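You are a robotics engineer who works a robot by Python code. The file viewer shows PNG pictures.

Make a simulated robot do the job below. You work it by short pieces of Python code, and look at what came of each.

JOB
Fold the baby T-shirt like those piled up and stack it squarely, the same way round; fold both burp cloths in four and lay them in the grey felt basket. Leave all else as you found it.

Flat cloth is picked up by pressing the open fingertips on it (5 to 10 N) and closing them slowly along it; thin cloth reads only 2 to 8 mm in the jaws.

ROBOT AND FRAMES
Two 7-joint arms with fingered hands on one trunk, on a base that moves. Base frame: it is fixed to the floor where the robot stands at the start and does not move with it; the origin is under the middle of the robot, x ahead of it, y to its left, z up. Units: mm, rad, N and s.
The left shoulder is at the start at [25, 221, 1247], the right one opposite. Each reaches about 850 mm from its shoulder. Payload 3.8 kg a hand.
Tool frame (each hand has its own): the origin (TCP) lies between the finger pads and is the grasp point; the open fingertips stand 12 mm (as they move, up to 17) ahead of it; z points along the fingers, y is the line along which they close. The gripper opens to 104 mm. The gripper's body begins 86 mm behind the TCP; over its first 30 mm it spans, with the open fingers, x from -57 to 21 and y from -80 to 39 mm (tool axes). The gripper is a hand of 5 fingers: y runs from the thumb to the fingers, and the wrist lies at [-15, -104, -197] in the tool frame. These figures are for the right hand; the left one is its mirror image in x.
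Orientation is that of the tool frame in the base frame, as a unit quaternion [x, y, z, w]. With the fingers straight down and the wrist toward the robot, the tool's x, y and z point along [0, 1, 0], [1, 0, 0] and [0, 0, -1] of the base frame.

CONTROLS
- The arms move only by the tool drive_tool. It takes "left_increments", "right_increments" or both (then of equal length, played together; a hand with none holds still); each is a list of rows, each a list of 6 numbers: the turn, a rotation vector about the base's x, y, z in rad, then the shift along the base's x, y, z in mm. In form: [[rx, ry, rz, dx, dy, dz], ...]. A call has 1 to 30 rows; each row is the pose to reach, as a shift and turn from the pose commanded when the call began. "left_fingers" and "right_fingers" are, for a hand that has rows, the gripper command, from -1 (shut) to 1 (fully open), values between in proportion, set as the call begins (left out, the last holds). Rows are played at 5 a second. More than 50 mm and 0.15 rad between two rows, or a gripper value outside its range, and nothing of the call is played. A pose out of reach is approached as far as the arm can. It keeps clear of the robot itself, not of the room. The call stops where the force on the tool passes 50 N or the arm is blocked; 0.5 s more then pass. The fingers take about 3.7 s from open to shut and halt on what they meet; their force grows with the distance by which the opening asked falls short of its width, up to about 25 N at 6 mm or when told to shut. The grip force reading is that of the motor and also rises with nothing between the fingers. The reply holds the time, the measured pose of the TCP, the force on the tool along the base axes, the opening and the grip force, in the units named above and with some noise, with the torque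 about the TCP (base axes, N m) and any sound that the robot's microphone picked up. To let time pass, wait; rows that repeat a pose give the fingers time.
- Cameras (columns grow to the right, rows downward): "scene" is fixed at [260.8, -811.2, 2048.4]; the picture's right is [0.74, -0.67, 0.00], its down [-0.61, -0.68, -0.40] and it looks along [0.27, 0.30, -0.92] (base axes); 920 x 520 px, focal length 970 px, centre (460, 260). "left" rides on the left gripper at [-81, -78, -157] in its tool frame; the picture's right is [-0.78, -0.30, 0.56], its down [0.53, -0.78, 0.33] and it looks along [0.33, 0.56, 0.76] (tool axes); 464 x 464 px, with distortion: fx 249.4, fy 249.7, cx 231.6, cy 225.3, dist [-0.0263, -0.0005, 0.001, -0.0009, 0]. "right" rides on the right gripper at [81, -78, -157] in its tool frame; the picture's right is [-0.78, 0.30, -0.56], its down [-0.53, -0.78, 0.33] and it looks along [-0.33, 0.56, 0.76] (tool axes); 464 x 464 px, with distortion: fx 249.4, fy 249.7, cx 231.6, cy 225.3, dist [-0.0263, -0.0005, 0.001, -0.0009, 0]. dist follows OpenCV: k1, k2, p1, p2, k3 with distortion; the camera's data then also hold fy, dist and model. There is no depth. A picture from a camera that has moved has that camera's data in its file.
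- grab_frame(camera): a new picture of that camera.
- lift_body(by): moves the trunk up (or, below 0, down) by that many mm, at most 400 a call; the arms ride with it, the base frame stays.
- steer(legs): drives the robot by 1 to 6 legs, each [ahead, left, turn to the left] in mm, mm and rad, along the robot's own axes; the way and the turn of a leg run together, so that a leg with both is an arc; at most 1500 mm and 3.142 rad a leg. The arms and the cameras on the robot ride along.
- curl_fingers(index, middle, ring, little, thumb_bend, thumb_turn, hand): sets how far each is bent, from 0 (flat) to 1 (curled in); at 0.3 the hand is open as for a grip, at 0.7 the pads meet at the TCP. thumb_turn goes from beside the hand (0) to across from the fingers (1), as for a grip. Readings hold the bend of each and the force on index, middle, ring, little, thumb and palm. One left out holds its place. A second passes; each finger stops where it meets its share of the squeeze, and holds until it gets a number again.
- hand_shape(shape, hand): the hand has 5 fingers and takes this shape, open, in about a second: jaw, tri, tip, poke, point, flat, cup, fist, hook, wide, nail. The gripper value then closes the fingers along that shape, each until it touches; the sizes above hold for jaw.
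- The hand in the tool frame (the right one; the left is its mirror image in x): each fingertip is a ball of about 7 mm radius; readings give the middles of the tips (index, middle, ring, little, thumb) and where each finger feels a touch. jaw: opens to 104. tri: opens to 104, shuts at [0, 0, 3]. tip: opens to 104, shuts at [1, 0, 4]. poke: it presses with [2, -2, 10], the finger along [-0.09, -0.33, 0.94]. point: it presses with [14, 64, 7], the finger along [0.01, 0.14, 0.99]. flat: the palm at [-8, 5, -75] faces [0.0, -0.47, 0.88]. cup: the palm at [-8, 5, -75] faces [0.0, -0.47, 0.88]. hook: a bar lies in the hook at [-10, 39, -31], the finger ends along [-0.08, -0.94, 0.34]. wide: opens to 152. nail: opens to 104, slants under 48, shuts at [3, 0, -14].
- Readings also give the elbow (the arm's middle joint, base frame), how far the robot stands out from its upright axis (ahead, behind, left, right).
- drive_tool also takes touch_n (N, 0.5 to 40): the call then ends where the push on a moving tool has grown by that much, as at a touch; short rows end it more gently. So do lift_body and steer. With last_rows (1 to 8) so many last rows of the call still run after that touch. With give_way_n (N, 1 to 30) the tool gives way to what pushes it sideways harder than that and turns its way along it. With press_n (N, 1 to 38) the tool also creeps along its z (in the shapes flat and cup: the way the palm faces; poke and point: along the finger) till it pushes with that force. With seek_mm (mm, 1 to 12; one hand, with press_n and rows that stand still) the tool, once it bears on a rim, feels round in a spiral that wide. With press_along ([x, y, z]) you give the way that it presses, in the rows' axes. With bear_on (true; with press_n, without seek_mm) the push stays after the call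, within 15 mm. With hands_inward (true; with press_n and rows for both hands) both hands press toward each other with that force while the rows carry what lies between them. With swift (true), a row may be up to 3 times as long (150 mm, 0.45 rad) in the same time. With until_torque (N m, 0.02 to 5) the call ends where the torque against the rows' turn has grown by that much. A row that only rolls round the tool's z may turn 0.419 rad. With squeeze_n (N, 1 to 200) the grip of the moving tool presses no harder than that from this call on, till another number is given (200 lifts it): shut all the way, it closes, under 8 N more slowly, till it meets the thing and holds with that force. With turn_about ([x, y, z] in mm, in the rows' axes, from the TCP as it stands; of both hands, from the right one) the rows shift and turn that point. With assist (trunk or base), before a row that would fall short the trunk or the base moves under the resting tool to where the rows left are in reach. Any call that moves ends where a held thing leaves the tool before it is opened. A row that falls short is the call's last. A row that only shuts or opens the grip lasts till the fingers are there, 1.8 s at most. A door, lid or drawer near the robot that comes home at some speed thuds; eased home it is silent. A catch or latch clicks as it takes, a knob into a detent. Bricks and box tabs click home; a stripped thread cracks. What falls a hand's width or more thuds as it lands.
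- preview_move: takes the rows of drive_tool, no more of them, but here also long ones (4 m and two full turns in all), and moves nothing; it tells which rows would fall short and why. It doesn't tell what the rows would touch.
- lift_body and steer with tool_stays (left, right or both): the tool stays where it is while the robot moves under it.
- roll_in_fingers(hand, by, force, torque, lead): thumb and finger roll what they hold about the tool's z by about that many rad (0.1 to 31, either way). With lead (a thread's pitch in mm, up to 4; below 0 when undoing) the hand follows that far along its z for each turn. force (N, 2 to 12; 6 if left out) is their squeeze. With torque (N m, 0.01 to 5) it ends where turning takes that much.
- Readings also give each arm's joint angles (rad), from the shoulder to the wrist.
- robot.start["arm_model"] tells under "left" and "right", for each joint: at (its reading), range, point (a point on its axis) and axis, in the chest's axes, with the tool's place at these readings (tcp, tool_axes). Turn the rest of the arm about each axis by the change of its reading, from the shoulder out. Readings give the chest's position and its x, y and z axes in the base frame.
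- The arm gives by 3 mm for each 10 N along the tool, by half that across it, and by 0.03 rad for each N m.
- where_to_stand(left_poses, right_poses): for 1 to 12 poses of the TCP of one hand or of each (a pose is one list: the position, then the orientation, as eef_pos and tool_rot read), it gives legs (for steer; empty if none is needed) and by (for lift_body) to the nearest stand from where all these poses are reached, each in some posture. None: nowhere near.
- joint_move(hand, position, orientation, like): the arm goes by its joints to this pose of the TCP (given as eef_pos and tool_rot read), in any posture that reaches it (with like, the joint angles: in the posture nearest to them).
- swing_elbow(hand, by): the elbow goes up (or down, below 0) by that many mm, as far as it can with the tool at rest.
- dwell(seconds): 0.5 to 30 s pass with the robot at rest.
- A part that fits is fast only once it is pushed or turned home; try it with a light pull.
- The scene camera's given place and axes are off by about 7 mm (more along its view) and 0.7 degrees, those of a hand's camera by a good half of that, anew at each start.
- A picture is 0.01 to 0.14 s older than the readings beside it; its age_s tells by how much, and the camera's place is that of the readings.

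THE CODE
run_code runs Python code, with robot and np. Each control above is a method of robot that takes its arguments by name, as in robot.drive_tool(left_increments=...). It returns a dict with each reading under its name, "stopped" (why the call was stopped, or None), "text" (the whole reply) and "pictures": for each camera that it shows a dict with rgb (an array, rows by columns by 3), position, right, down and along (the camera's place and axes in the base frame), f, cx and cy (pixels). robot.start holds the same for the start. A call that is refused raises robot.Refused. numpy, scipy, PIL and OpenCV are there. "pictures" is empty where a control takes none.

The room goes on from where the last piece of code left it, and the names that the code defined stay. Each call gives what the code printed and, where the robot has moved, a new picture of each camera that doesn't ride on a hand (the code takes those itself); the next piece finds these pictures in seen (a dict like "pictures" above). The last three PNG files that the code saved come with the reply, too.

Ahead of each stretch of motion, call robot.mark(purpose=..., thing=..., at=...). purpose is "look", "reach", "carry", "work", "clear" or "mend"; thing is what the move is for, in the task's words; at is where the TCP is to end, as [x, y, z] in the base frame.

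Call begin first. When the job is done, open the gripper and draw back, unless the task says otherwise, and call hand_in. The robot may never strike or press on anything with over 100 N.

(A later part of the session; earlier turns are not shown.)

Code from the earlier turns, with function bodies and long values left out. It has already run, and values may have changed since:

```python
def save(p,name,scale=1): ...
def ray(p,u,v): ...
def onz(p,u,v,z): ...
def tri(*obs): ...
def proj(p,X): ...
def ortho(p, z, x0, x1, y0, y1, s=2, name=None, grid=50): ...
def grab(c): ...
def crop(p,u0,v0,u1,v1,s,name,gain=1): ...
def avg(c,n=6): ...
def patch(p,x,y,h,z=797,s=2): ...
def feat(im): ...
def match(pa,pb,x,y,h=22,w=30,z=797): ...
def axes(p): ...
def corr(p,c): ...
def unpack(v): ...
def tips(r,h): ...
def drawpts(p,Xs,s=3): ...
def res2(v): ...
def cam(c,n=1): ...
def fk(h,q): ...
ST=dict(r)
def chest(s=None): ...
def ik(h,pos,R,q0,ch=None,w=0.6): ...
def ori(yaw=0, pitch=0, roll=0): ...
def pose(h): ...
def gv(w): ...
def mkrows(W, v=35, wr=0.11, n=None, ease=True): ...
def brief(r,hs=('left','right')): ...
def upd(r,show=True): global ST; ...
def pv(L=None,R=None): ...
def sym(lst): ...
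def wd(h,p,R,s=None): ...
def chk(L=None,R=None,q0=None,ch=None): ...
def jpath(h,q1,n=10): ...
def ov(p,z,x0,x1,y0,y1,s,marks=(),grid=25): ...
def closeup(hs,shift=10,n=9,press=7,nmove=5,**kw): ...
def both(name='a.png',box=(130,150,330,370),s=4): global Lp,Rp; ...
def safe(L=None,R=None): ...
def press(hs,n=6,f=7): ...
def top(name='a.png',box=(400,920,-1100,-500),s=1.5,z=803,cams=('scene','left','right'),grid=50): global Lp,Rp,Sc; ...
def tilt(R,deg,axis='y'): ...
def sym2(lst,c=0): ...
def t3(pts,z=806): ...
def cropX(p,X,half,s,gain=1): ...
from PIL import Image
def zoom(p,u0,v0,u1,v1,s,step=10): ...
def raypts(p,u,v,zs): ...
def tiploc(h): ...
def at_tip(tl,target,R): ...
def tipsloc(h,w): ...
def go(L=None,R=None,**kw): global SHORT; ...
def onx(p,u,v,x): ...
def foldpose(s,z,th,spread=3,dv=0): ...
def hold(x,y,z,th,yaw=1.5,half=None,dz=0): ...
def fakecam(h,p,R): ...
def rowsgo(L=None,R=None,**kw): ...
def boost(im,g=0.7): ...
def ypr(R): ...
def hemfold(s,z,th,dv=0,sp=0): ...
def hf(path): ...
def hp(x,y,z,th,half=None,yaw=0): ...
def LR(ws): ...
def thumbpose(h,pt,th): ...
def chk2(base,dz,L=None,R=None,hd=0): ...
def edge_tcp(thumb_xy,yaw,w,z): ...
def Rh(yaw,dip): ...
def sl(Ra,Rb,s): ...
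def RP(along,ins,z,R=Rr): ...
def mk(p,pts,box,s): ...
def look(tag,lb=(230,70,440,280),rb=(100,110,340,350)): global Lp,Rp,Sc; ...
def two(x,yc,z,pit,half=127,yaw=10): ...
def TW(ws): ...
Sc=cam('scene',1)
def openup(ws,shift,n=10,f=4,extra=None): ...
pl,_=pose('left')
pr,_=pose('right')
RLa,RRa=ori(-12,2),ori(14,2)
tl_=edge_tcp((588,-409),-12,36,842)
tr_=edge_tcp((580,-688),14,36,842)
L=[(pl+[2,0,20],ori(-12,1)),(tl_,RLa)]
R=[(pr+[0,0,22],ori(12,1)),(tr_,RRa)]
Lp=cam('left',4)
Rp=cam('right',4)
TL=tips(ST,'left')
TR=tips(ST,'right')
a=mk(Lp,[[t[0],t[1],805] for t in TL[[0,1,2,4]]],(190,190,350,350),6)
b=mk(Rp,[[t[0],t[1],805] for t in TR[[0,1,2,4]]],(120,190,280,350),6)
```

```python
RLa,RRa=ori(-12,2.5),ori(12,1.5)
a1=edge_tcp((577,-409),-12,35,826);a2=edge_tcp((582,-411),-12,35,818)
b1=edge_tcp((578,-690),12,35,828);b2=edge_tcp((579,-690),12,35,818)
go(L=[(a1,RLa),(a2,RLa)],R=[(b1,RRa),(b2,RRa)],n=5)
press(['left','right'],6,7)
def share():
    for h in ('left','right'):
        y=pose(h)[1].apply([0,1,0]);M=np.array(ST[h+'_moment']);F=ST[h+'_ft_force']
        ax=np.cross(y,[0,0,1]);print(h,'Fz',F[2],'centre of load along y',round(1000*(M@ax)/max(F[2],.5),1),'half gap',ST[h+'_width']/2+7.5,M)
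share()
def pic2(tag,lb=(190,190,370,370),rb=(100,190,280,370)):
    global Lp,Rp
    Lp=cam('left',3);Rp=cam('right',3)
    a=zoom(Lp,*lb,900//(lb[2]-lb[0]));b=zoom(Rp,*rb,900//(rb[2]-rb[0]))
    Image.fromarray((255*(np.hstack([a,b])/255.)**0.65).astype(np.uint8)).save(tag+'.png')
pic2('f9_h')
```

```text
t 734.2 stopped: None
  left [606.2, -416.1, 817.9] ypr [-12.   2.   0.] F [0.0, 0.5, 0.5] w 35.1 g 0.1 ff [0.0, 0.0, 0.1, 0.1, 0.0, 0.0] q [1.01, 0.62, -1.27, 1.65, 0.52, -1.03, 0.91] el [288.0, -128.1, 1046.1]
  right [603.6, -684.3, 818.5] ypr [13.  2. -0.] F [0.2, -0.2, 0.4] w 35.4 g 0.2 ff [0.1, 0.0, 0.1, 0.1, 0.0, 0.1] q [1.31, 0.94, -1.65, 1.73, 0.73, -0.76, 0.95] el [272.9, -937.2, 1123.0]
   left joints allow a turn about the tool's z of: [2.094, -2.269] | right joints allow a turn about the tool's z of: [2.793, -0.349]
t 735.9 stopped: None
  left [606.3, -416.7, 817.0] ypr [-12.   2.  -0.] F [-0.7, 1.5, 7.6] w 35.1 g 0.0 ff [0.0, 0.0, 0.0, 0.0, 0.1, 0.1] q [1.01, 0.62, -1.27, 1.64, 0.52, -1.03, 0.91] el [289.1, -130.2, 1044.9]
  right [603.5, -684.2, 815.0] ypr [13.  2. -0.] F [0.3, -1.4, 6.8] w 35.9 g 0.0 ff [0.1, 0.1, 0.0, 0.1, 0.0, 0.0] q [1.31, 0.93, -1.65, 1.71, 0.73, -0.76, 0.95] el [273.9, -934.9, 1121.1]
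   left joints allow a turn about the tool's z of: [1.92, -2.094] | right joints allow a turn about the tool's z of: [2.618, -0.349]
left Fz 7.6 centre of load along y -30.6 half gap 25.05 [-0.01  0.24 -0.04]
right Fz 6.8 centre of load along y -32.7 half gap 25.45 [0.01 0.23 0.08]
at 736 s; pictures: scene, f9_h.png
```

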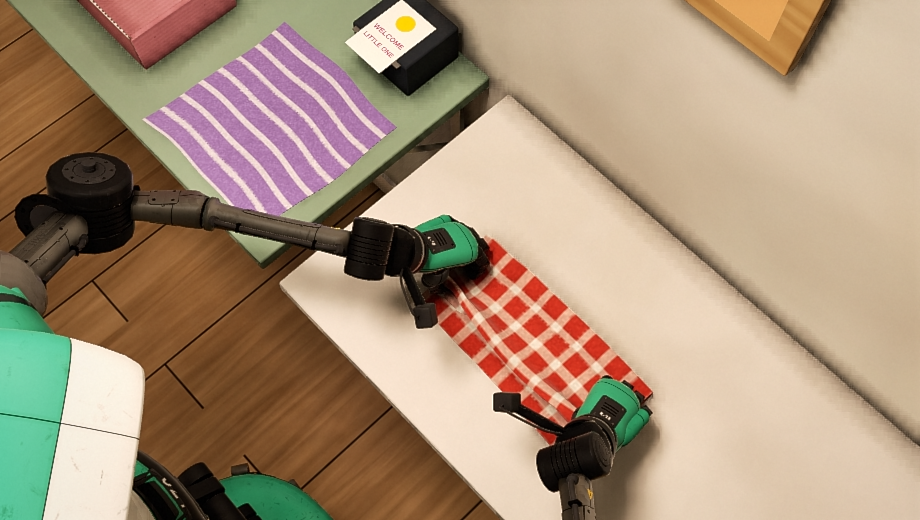

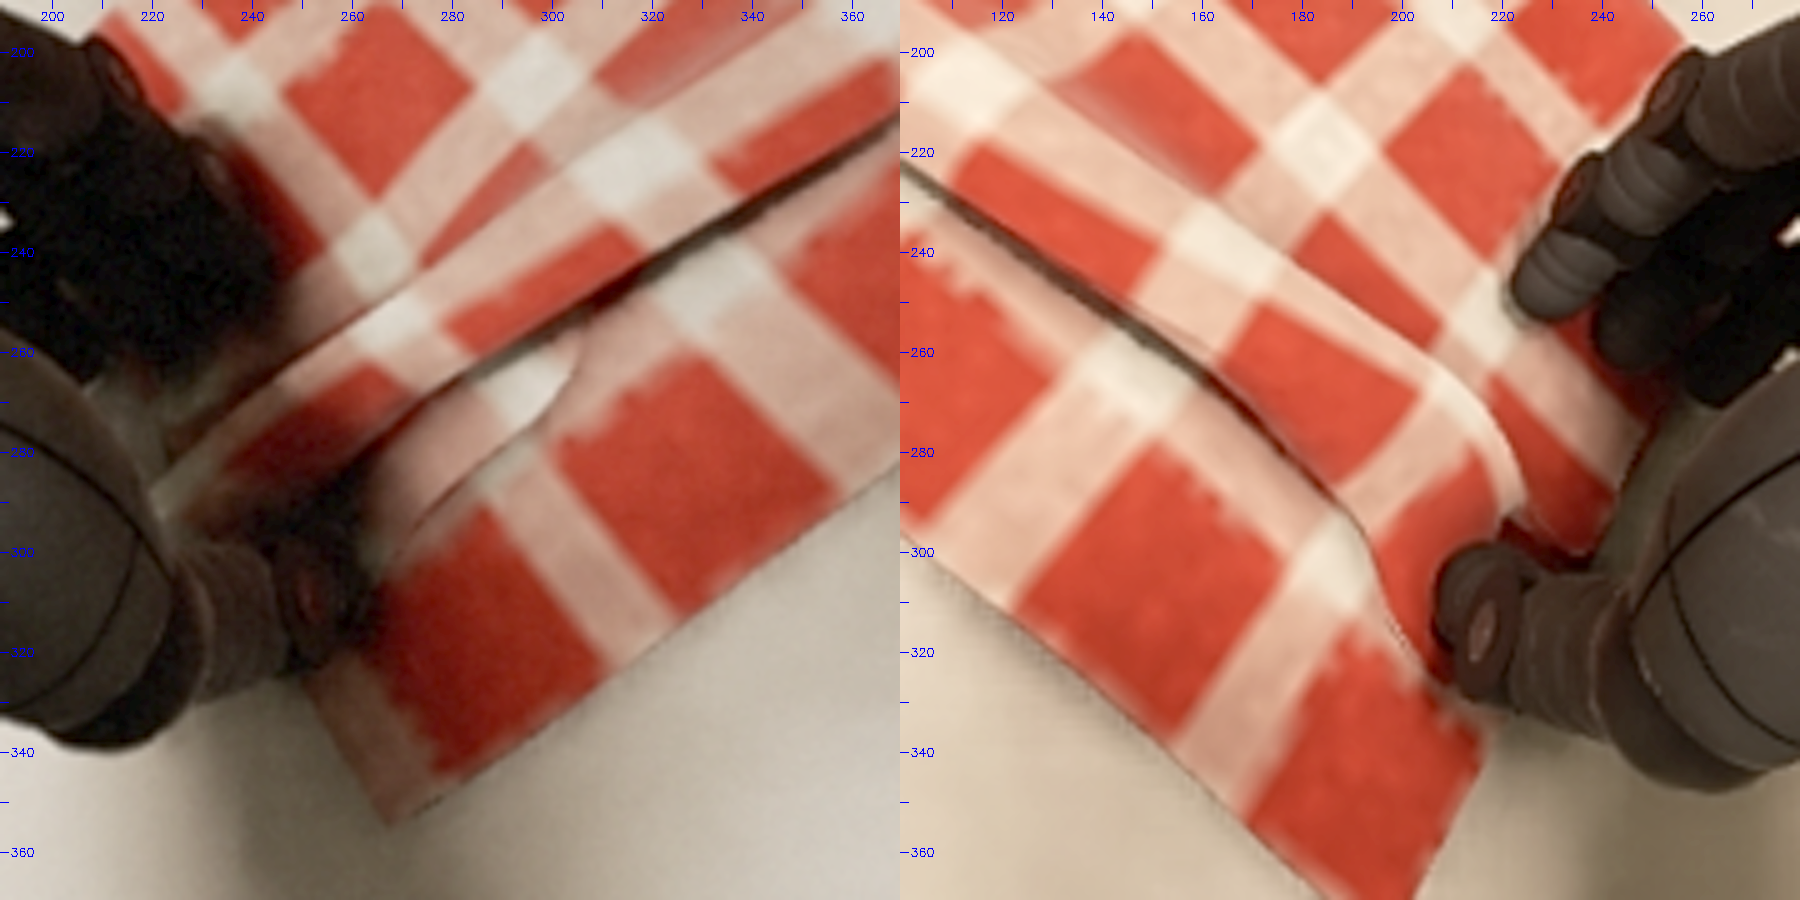

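```python
def tip_by(d,n=4,f=7):
    a={}
    for h,dd in d.items():
        x=pose(h)[1].apply([1,0,0]);x[2]=0
        a[h+'_increments']=[[*(-x*np.radians(dd)*min(1,(i+1)/2)).round(4),0,0,0] for i in range(n)]
    return upd(robot.drive_tool(press_n=f,**a))
tip_by(dict(left=-2,right=-2.2));share()
print(tips(ST,'left').round(1)[[0,1,4]],tips(ST,'right').round(1)[[0,1,4]])
```

```text
t 737.3 stopped: None
  left [606.6, -416.4, 816.5] ypr [-12.   1.   0.] F [-0.2, 1.3, 5.4] w 37.2 g 0.0 ff [0.0, 0.1, 0.0, 0.0, 0.1, 0.0] q [1.02, 0.61, -1.26, 1.62, 0.56, -1.04, 0.88] el [290.9, -132.1, 1047.1]
  right [603.9, -684.7, 814.6] ypr [12. -0. -0.] F [0.7, -0.5, 7.5] w 33.8 g 0.0 ff [0.0, 0.0, 0.0, 0.0, 0.0, 0.0] q [1.32, 0.92, -1.65, 1.69, 0.79, -0.78, 0.91] el [278.9, -932.1, 1122.0]
   left joints allow a turn about the tool's z of: [1.92, -2.094] | right joints allow a turn about the tool's z of: [2.443, -0.349]
left Fz 5.4 centre of load along y 5.5 half gap 26.1 [-0.05 -0.02  0.  ]
right Fz 7.5 centre of load along y -38.5 half gap 24.4 [-0.07  0.28  0.05]
[[ 630.  -426.7  812.7]
 [ 634.1 -410.9  812.6]
 [ 580.7 -412.3  813.5]] [[ 626.8 -673.5  810. ]
 [ 630.  -690.5  810.8]
 [ 578.9 -690.2  810.9]]
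at 737 s; pictures: scene
```

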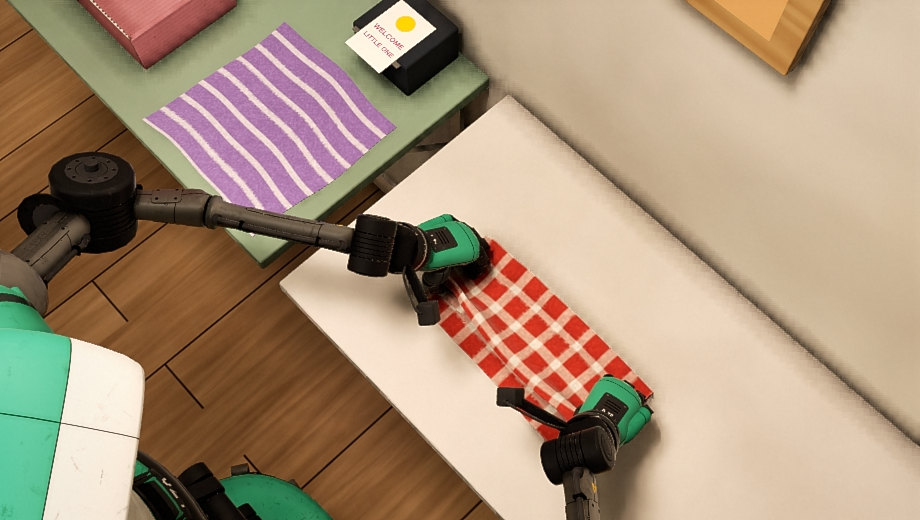

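```python
def stroke(h,w1,shift,dpitch=0,f=7,n=8,extra=(0,0,0)):
    R_=pose(h)[1];y=R_.apply([0,1,0]);y[2]=0;x=R_.apply([1,0,0]);x[2]=0
    v=y*shift+np.array(extra,float);m=n-2
    rows=[[*(-x*np.radians(dpitch)*min(1,(i+1)/m)).round(4),*(v*min(1,(i+1)/m)).round(2)] for i in range(n)]
    return upd(robot.drive_tool(press_n=f,**{h+'_increments':rows,h+'_fingers':gv(w1)}))
stroke('left',66,-15,0.3,extra=(0,2,0));share()
print(tips(ST,'left').round(1)[[0,1,4]])
pic2('g0_h')
top('g0_top.png', box=(500,740,-740,-360), s=1.65)
```

```text
t 739.4 stopped: None
  left [592.9, -412.8, 815.7] ypr [-12.   1.  -0.] F [1.8, -0.5, 8.4] w 29.1 g 1.2 ff [0.0, 0.1, 0.0, 0.0, 0.2, 0.1] q [1.0, 0.65, -1.26, 1.69, 0.53, -1.05, 0.91] el [282.1, -122.1, 1045.0]
  right [603.8, -684.1, 813.9] ypr [12. -0. -0.] F [1.2, 0.8, 4.9] w 26.5 g 0.7 ff [0.1, 0.0, 0.0, 0.1, 0.1, 0.1] q [1.32, 0.92, -1.65, 1.69, 0.78, -0.78, 0.92] el [278.9, -932.1, 1122.0]
   left joints allow a turn about the tool's z of: [2.094, -2.269]
left Fz 8.4 centre of load along y 8.4 half gap 22.05 [-0.01 -0.07 -0.02]
right Fz 4.9 centre of load along y -20.4 half gap 20.75 [-0.01  0.1   0.04]
[[ 610.2 -423.   813.7]
 [ 620.4 -407.5  813.7]
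 [ 577.2 -409.   813.3]]
at 740 s; pictures: scene, g0_h.png, g0_top.png
```

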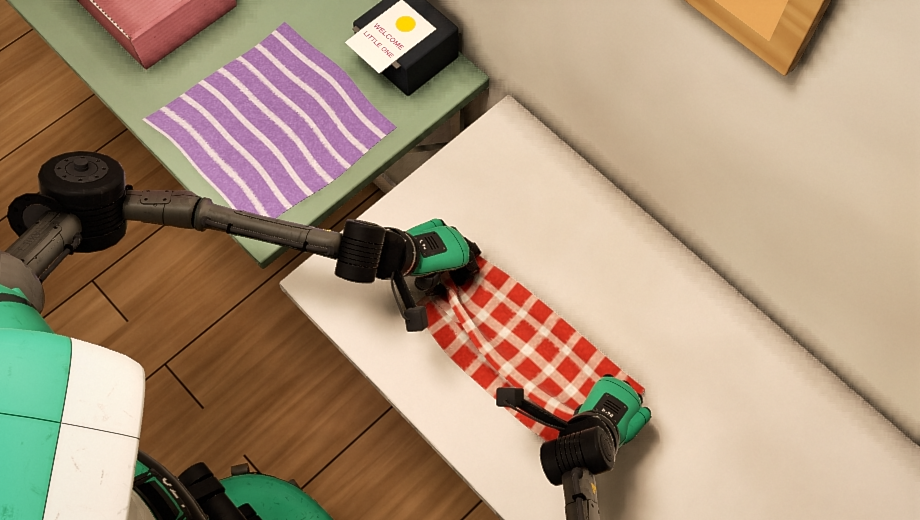

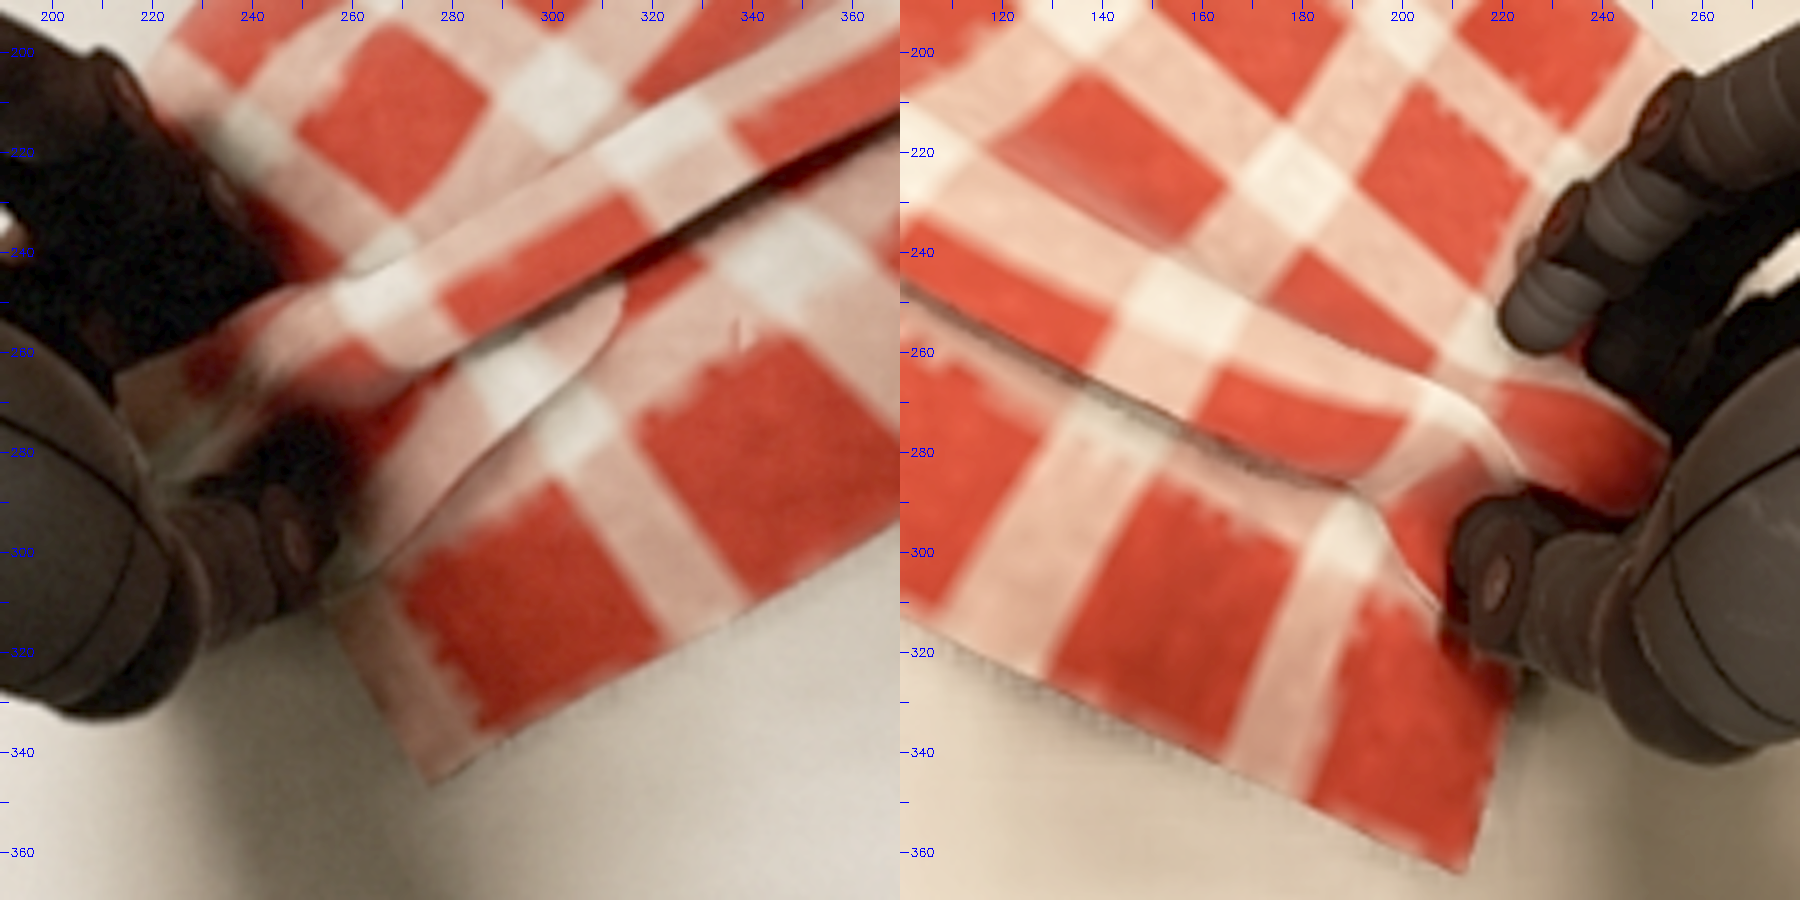

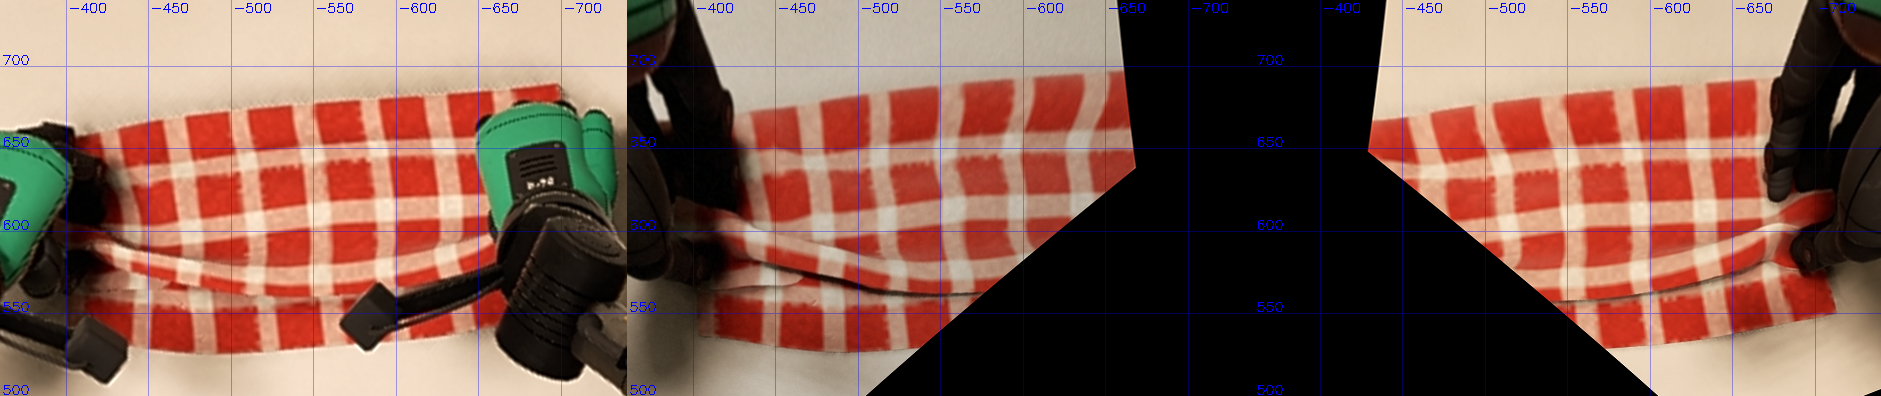

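```python
upd(robot.drive_tool(left_increments=[[0]*6]*4,right_increments=[[0]*6]*4,press_n=3,left_fingers=gv(92),right_fingers=gv(46)))
share()
yr=pose('right')[1].apply([0,1,0]);yr[2]=0
upd(robot.drive_tool(left_increments=[[0]*6]*7,right_increments=[[0,0,0,*(yr*6*min(1,(i+1)/3)).round(2)] for i in range(7)],press_n=3))
share()
print(tips(ST,'left').round(1)[[0,1,4]],tips(ST,'right').round(1)[[0,1,4]])
pic2('g1_h')
top('g1_top.png', box=(500,740,-740,-360), s=1.65)
```

```text
t 741.6 stopped: None
  left [592.3, -412.0, 817.4] ypr [-12.   1.  -0.] F [1.8, -0.1, 7.1] w 85.8 g 4.8 ff [0.1, 0.1, 0.0, 0.0, 5.9, 0.0] q [1.0, 0.65, -1.26, 1.69, 0.54, -1.05, 0.9] el [282.1, -121.0, 1045.9]
  right [602.9, -684.5, 813.4] ypr [12. -0. -0.] F [0.9, -0.1, 2.2] w 34.8 g 4.8 ff [0.0, 0.0, 0.1, 0.0, 0.1, 0.1] q [1.32, 0.92, -1.65, 1.7, 0.78, -0.78, 0.92] el [277.8, -932.0, 1122.1]
   left joints allow a turn about the tool's z of: [2.094, -2.269] | right joints allow a turn about the tool's z of: [2.618, -0.349]
left Fz 7.1 centre of load along y -18.0 half gap 50.4 [-0.09  0.15 -0.03]
right Fz 2.2 centre of load along y -29.1 half gap 24.9 [0.02 0.07 0.07]
t 742.6 stopped: stopped in row 2 (left hand): the held thing left the tool; the commanded pose is now the measured one
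  left [592.2, -412.0, 815.8] ypr [-12.   2.  -0.] F [-0.1, 0.3, 0.4] w 95.4 g 0.1 ff [0.1, 0.1, 0.1, 0.1, 0.0, 0.0] q [0.99, 0.66, -1.26, 1.7, 0.52, -1.05, 0.91] el [281.1, -119.9, 1045.0]
  right [603.7, -684.3, 814.6] ypr [12. -0. -0.] F [0.9, -0.1, 1.9] w 28.1 g 0.7 ff [0.0, 0.0, 0.0, 0.0, 0.0, 0.0] q [1.32, 0.92, -1.65, 1.7, 0.78, -0.78, 0.91] el [277.8, -932.0, 1122.1]
   left joints allow a turn about the tool's z of: [2.094, -2.269] | right joints allow a turn about the tool's z of: [2.618, -0.349] | stopped in row 2 (left hand): the held thing left the tool; the commanded pose is now the measured one
left Fz 0.4 centre of load along y 51.5 half gap 55.2 [-0.03 -0.02  0.  ]
right Fz 1.9 centre of load along y -28.6 half gap 21.55 [0.02 0.06 0.04]
[[ 643.3 -429.2  813.7]
 [ 648.5 -413.1  813.2]
 [ 540.1 -400.9  811.2]] [[ 621.7 -674.6  810.7]
 [ 627.4 -690.3  810.3]
 [ 583.5 -688.3  813.3]]
at 743 s; pictures: scene, g1_h.png, g1_top.png
```

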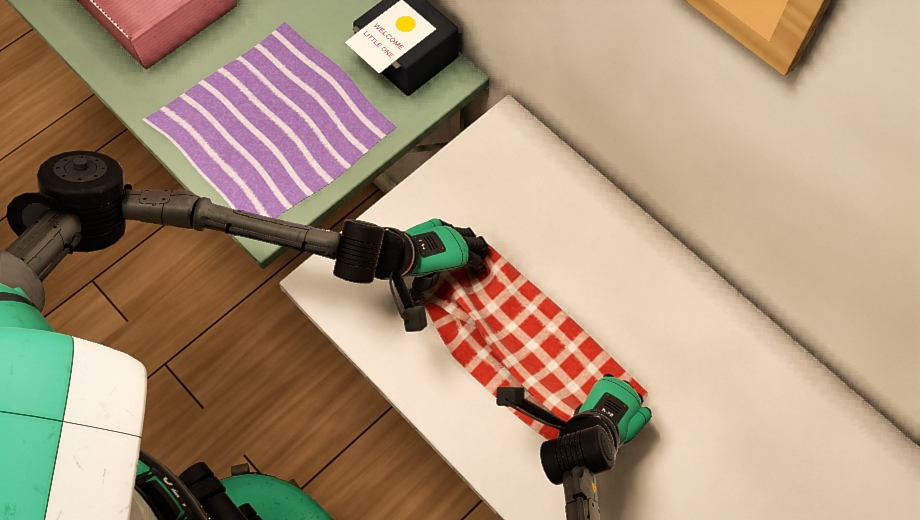

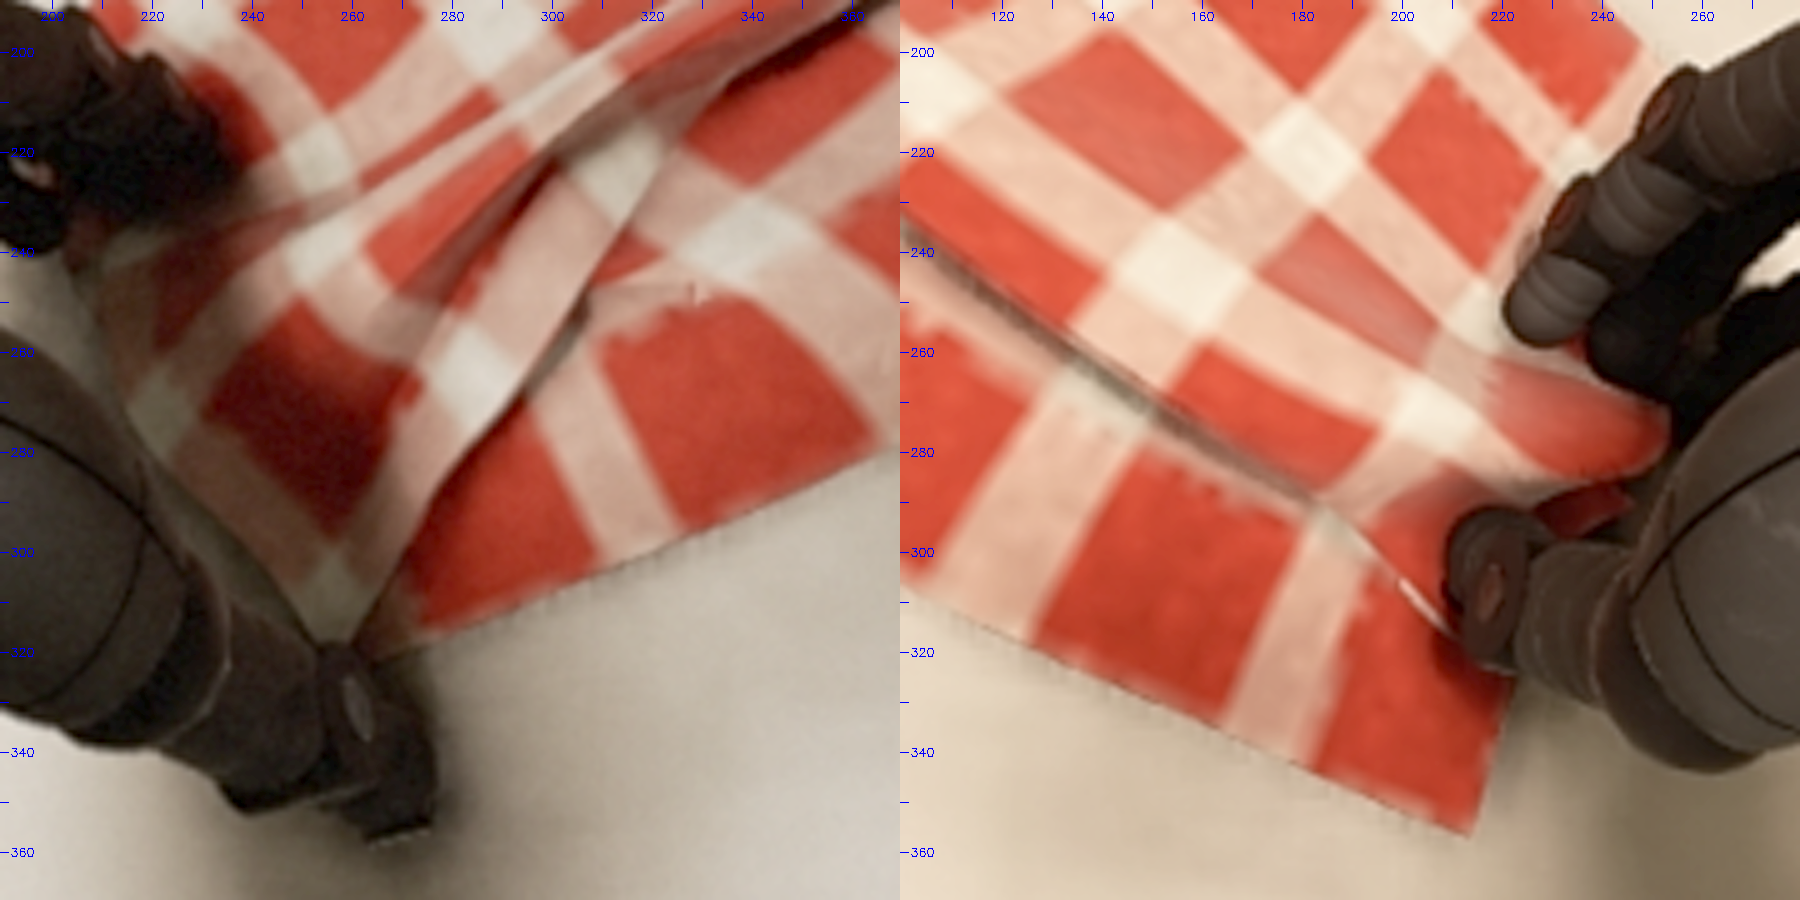

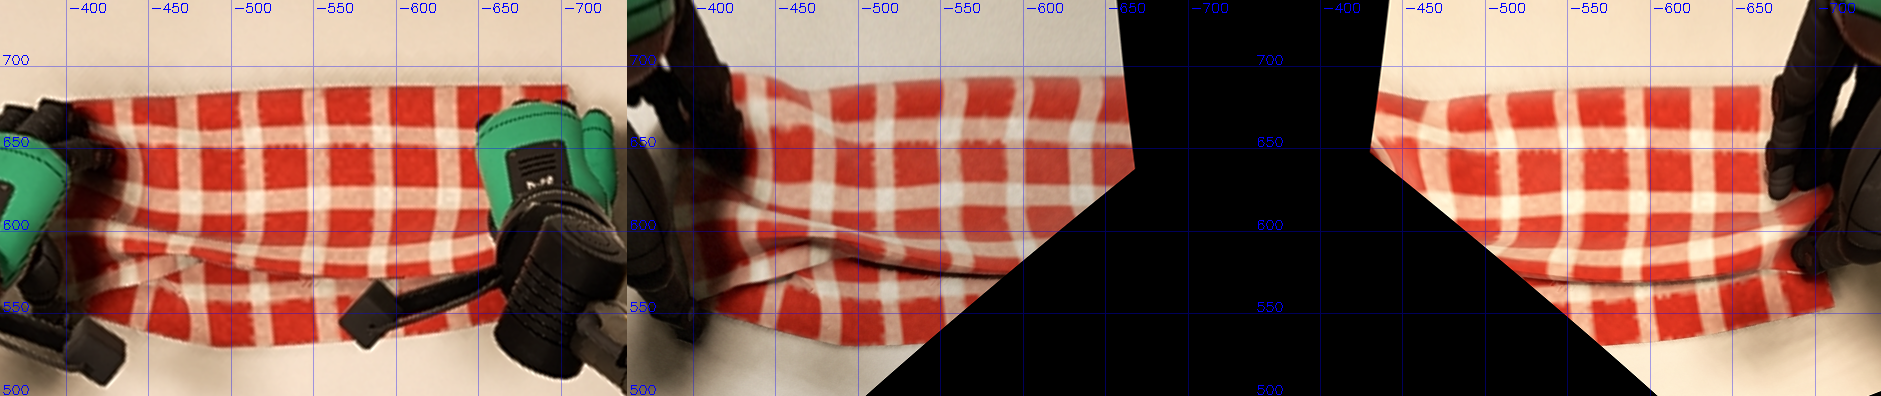

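```python
robot.mark(purpose='mend',thing='red burp cloth, take it by the fold to shake the hem out',at=[670,-425,816])
pl,_=pose('left');pr,_=pose('right')
go(L=[(pl+[0,0,12],None),(pl+[10,0,32],ori(-10,0))],R=[(pr+[0,0,12],None),(pr+[10,0,34],ori(10,0))],n=5,rw=84)
RLa,RRa=ori(-6,-1),ori(6,-1)
go(L=[((668,-422,850),RLa)],R=[((672,-680,850),RRa)],n=10,lw=38,rw=38)
top('g2_top.png', box=(500,740,-740,-360), s=1.65)
Image.fromarray(np.hstack([Lp['rgb'],Rp['rgb']])).resize((1856,928),Image.LANCZOS).save('g2_h.png')
Image.fromarray(zoom(Sc,400,215,680,480,4)).save('g2_s.png')
```

```text
t 744.3 stopped: None
  left [603.3, -411.9, 847.9] ypr [-10.  -0.   0.] F [0.1, 0.4, 0.0] w 94.4 g 0.0 ff [0.1, 0.0, 0.0, 0.0, 0.0, 0.1] q [1.05, 0.63, -1.23, 1.69, 0.6, -1.14, 0.88] el [293.0, -126.0, 1055.9]
  right [614.0, -684.3, 847.4] ypr [10. -0.  0.] F [0.5, 0.2, 0.0] w 85.3 g 0.1 ff [0.0, 0.0, 0.0, 0.0, 0.0, 0.0] q [1.36, 0.92, -1.61, 1.72, 0.84, -0.86, 0.91] el [281.1, -932.8, 1131.9]
   left joints allow a turn about the tool's z of: [2.094, -2.269] | right joints allow a turn about the tool's z of: [2.443, -2.094]
t 746.8 stopped: None
  left [667.6, -422.1, 849.7] ypr [-6. -1. -0.] F [-0.1, 0.3, 0.2] w 37.7 g 0.1 ff [0.1, 0.0, 0.0, 0.0, 0.1, 0.1] q [1.13, 0.44, -1.2, 1.36, 0.63, -1.11, 0.81] el [324.0, -176.0, 1061.0]
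  right [672.0, -680.4, 849.7] ypr [ 6. -1.  0.] F [0.5, -0.1, 0.5] w 38.7 g 0.1 ff [0.0, 0.0, 0.0, 0.0, 0.0, 0.0] q [1.39, 0.75, -1.6, 1.44, 0.93, -0.85, 0.84] el [313.9, -895.1, 1130.0]
   left joints allow a turn about the tool's z of: [1.396, -1.396] | right joints allow a turn about the tool's z of: [1.745, -1.396]
at 747 s; pictures: scene, g2_top.png, g2_h.png, g2_s.png
```

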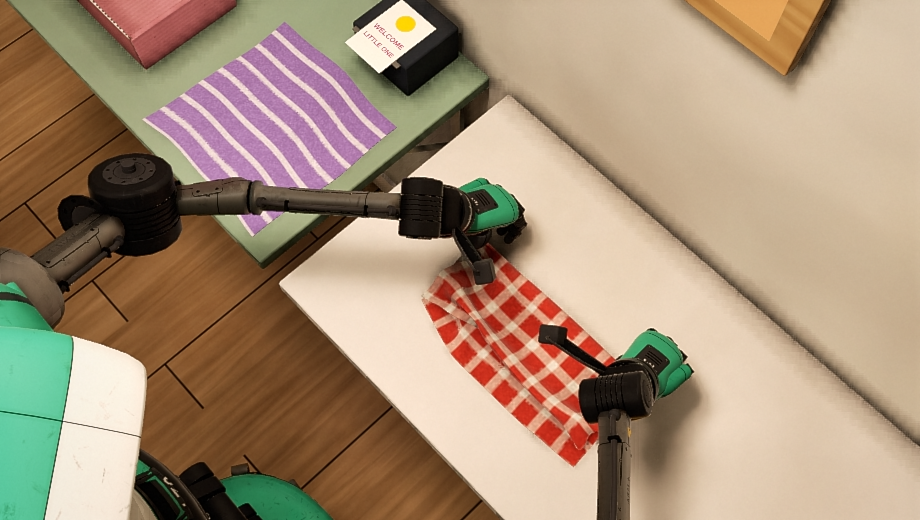

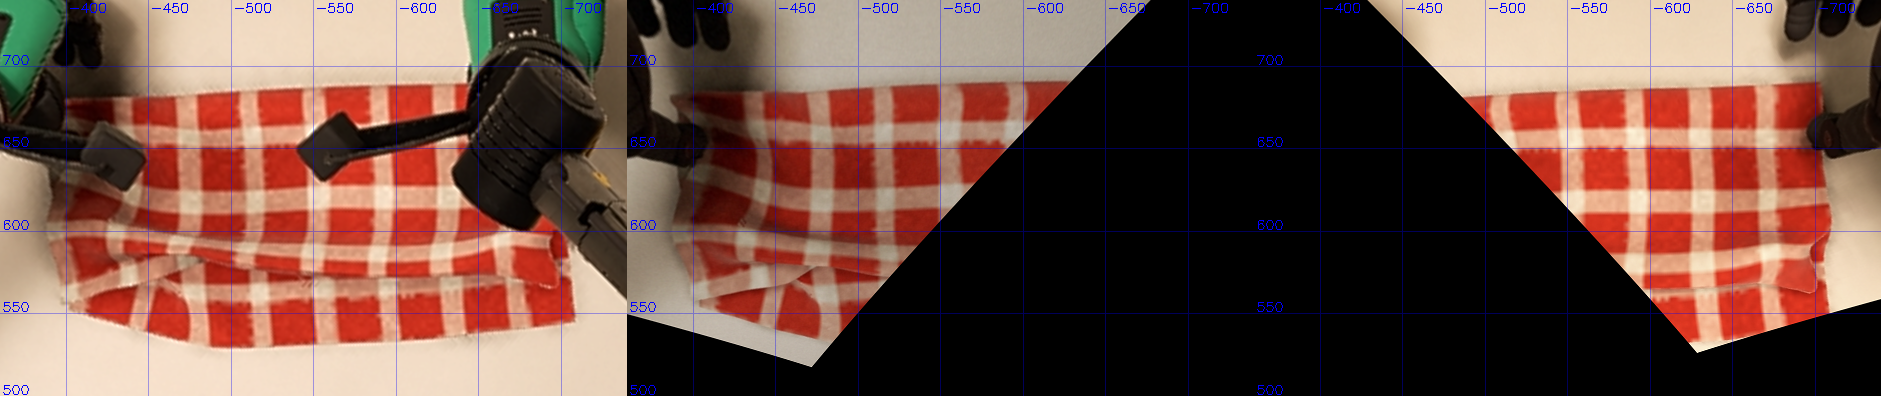

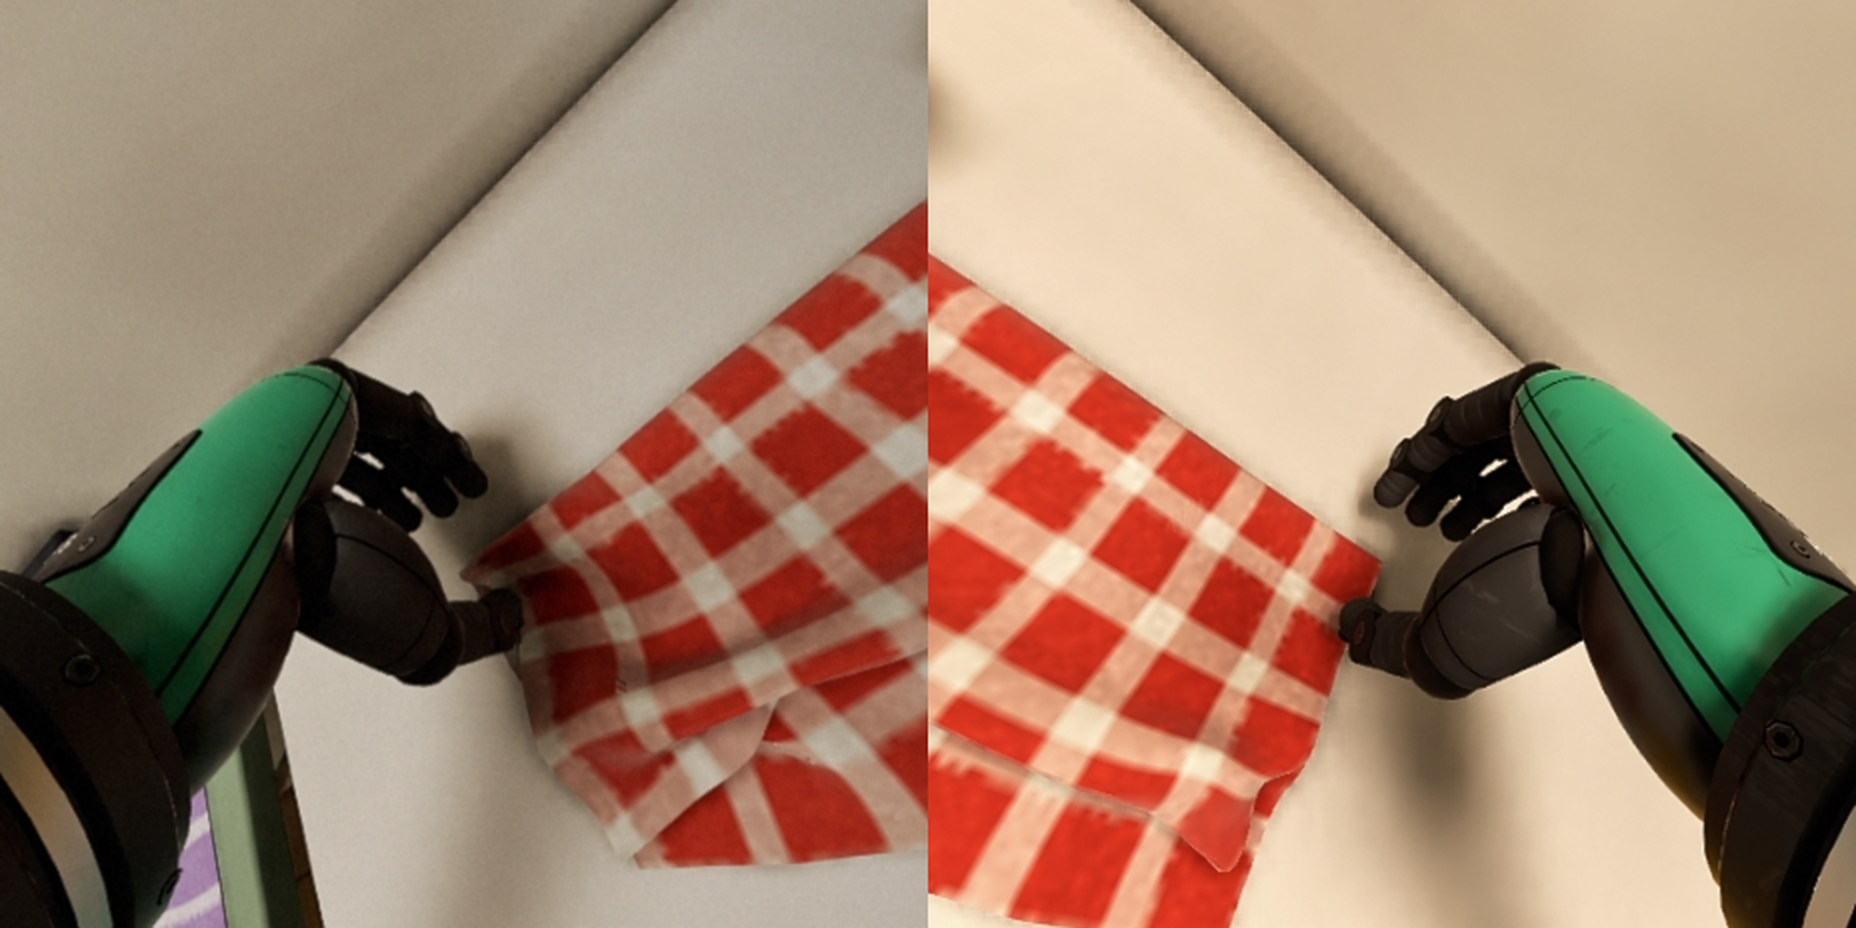

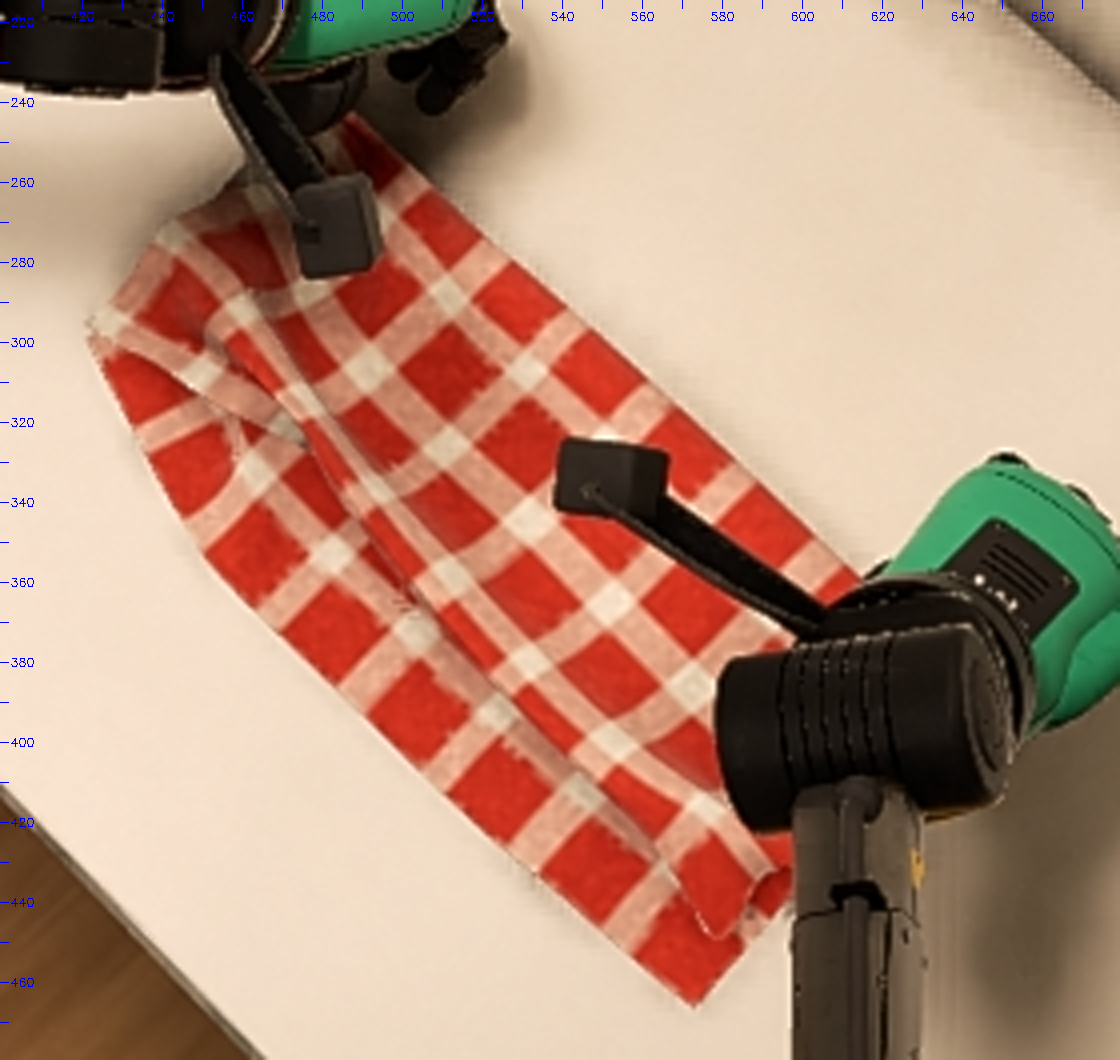

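```python
RLa,RRa=ori(-4,-1),ori(6,-1)
go(L=[((663,-419,820),RLa)],R=[((670,-678,819),RRa)],n=5)
press(['left','right'],4,7)
share()
pic2('g3_h',lb=(160,190,340,370),rb=(130,190,310,370))
closeup(['left','right'],shift=9)
print(tiploc('left').round(1)[[0,1,4]],tiploc('right').round(1)[[0,1,4]])
pic2('g4_h',lb=(160,190,340,370),rb=(130,190,310,370))
```

```text
t 748.9 stopped: None
  left [662.6, -419.0, 820.2] ypr [-4. -1. -0.] F [0.1, 0.5, 0.0] w 37.7 g 0.1 ff [0.0, 0.0, 0.0, 0.1, 0.1, 0.0] q [1.1, 0.44, -1.24, 1.34, 0.6, -1.07, 0.87] el [320.2, -175.8, 1052.0]
  right [669.9, -678.1, 818.8] ypr [ 6. -1. -0.] F [0.4, 0.2, 0.6] w 38.7 g 0.1 ff [0.1, 0.1, 0.0, 0.0, 0.0, 0.1] q [1.34, 0.72, -1.6, 1.4, 0.88, -0.82, 0.87] el [316.0, -888.0, 1116.1]
   left joints allow a turn about the tool's z of: [1.396, -1.396] | right joints allow a turn about the tool's z of: [1.571, -1.396]
t 750.2 stopped: None
  left [662.7, -419.7, 816.0] ypr [-4. -1. -0.] F [0.4, 0.9, 7.2] w 38.0 g 0.1 ff [1.0, 1.0, 0.0, 0.0, 0.0, 0.1] q [1.09, 0.43, -1.24, 1.32, 0.58, -1.06, 0.88] el [320.1, -180.0, 1049.9]
  right [669.9, -677.2, 812.3] ypr [ 6. -1.  0.] F [0.5, 0.0, 6.2] w 39.3 g 0.2 ff [0.4, 0.0, 0.1, 0.0, 0.0, 0.0] q [1.33, 0.71, -1.6, 1.38, 0.87, -0.8, 0.87] el [317.0, -885.1, 1112.0]
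   left joints allow a turn about the tool's z of: [1.396, -1.396] | right joints allow a turn about the tool's z of: [1.571, -1.222]
left Fz 7.2 centre of load along y -11.0 half gap 26.5 [-0.01  0.08 -0.02]
right Fz 6.2 centre of load along y -30.8 half gap 27.15 [-0.02  0.19  0.03]
t 752.5 stopped: None
  left [671.8, -420.8, 816.3] ypr [-4. -1. -0.] F [0.5, 0.3, 6.5] w 0.0 g 24.8 ff [0.0, 1.3, 0.0, 0.0, 0.1, 0.0] q [1.1, 0.4, -1.24, 1.26, 0.6, -1.05, 0.86] el [324.0, -186.9, 1052.1]
  right [678.2, -676.2, 814.0] ypr [ 6. -1. -0.] F [1.1, 0.7, 5.7] w 0.0 g 24.9 ff [0.0, 0.0, 0.1, 0.1, 0.0, 0.0] q [1.33, 0.68, -1.6, 1.33, 0.89, -0.8, 0.85] el [321.2, -879.0, 1111.0]
   left joints allow a turn about the tool's z of: [1.222, -1.222] | right joints allow a turn about the tool's z of: [1.571, -1.222]
[[-6.3  3.5  3.8]
 [ 9.4  4.   4.9]
 [ 0.4 -9.2  3.2]] [[  5.4   1.6   4. ]
 [-12.7   5.1   4.9]
 [  0.2 -11.    2.7]]
at 754 s; pictures: scene, g3_h.png, g4_h.png
```

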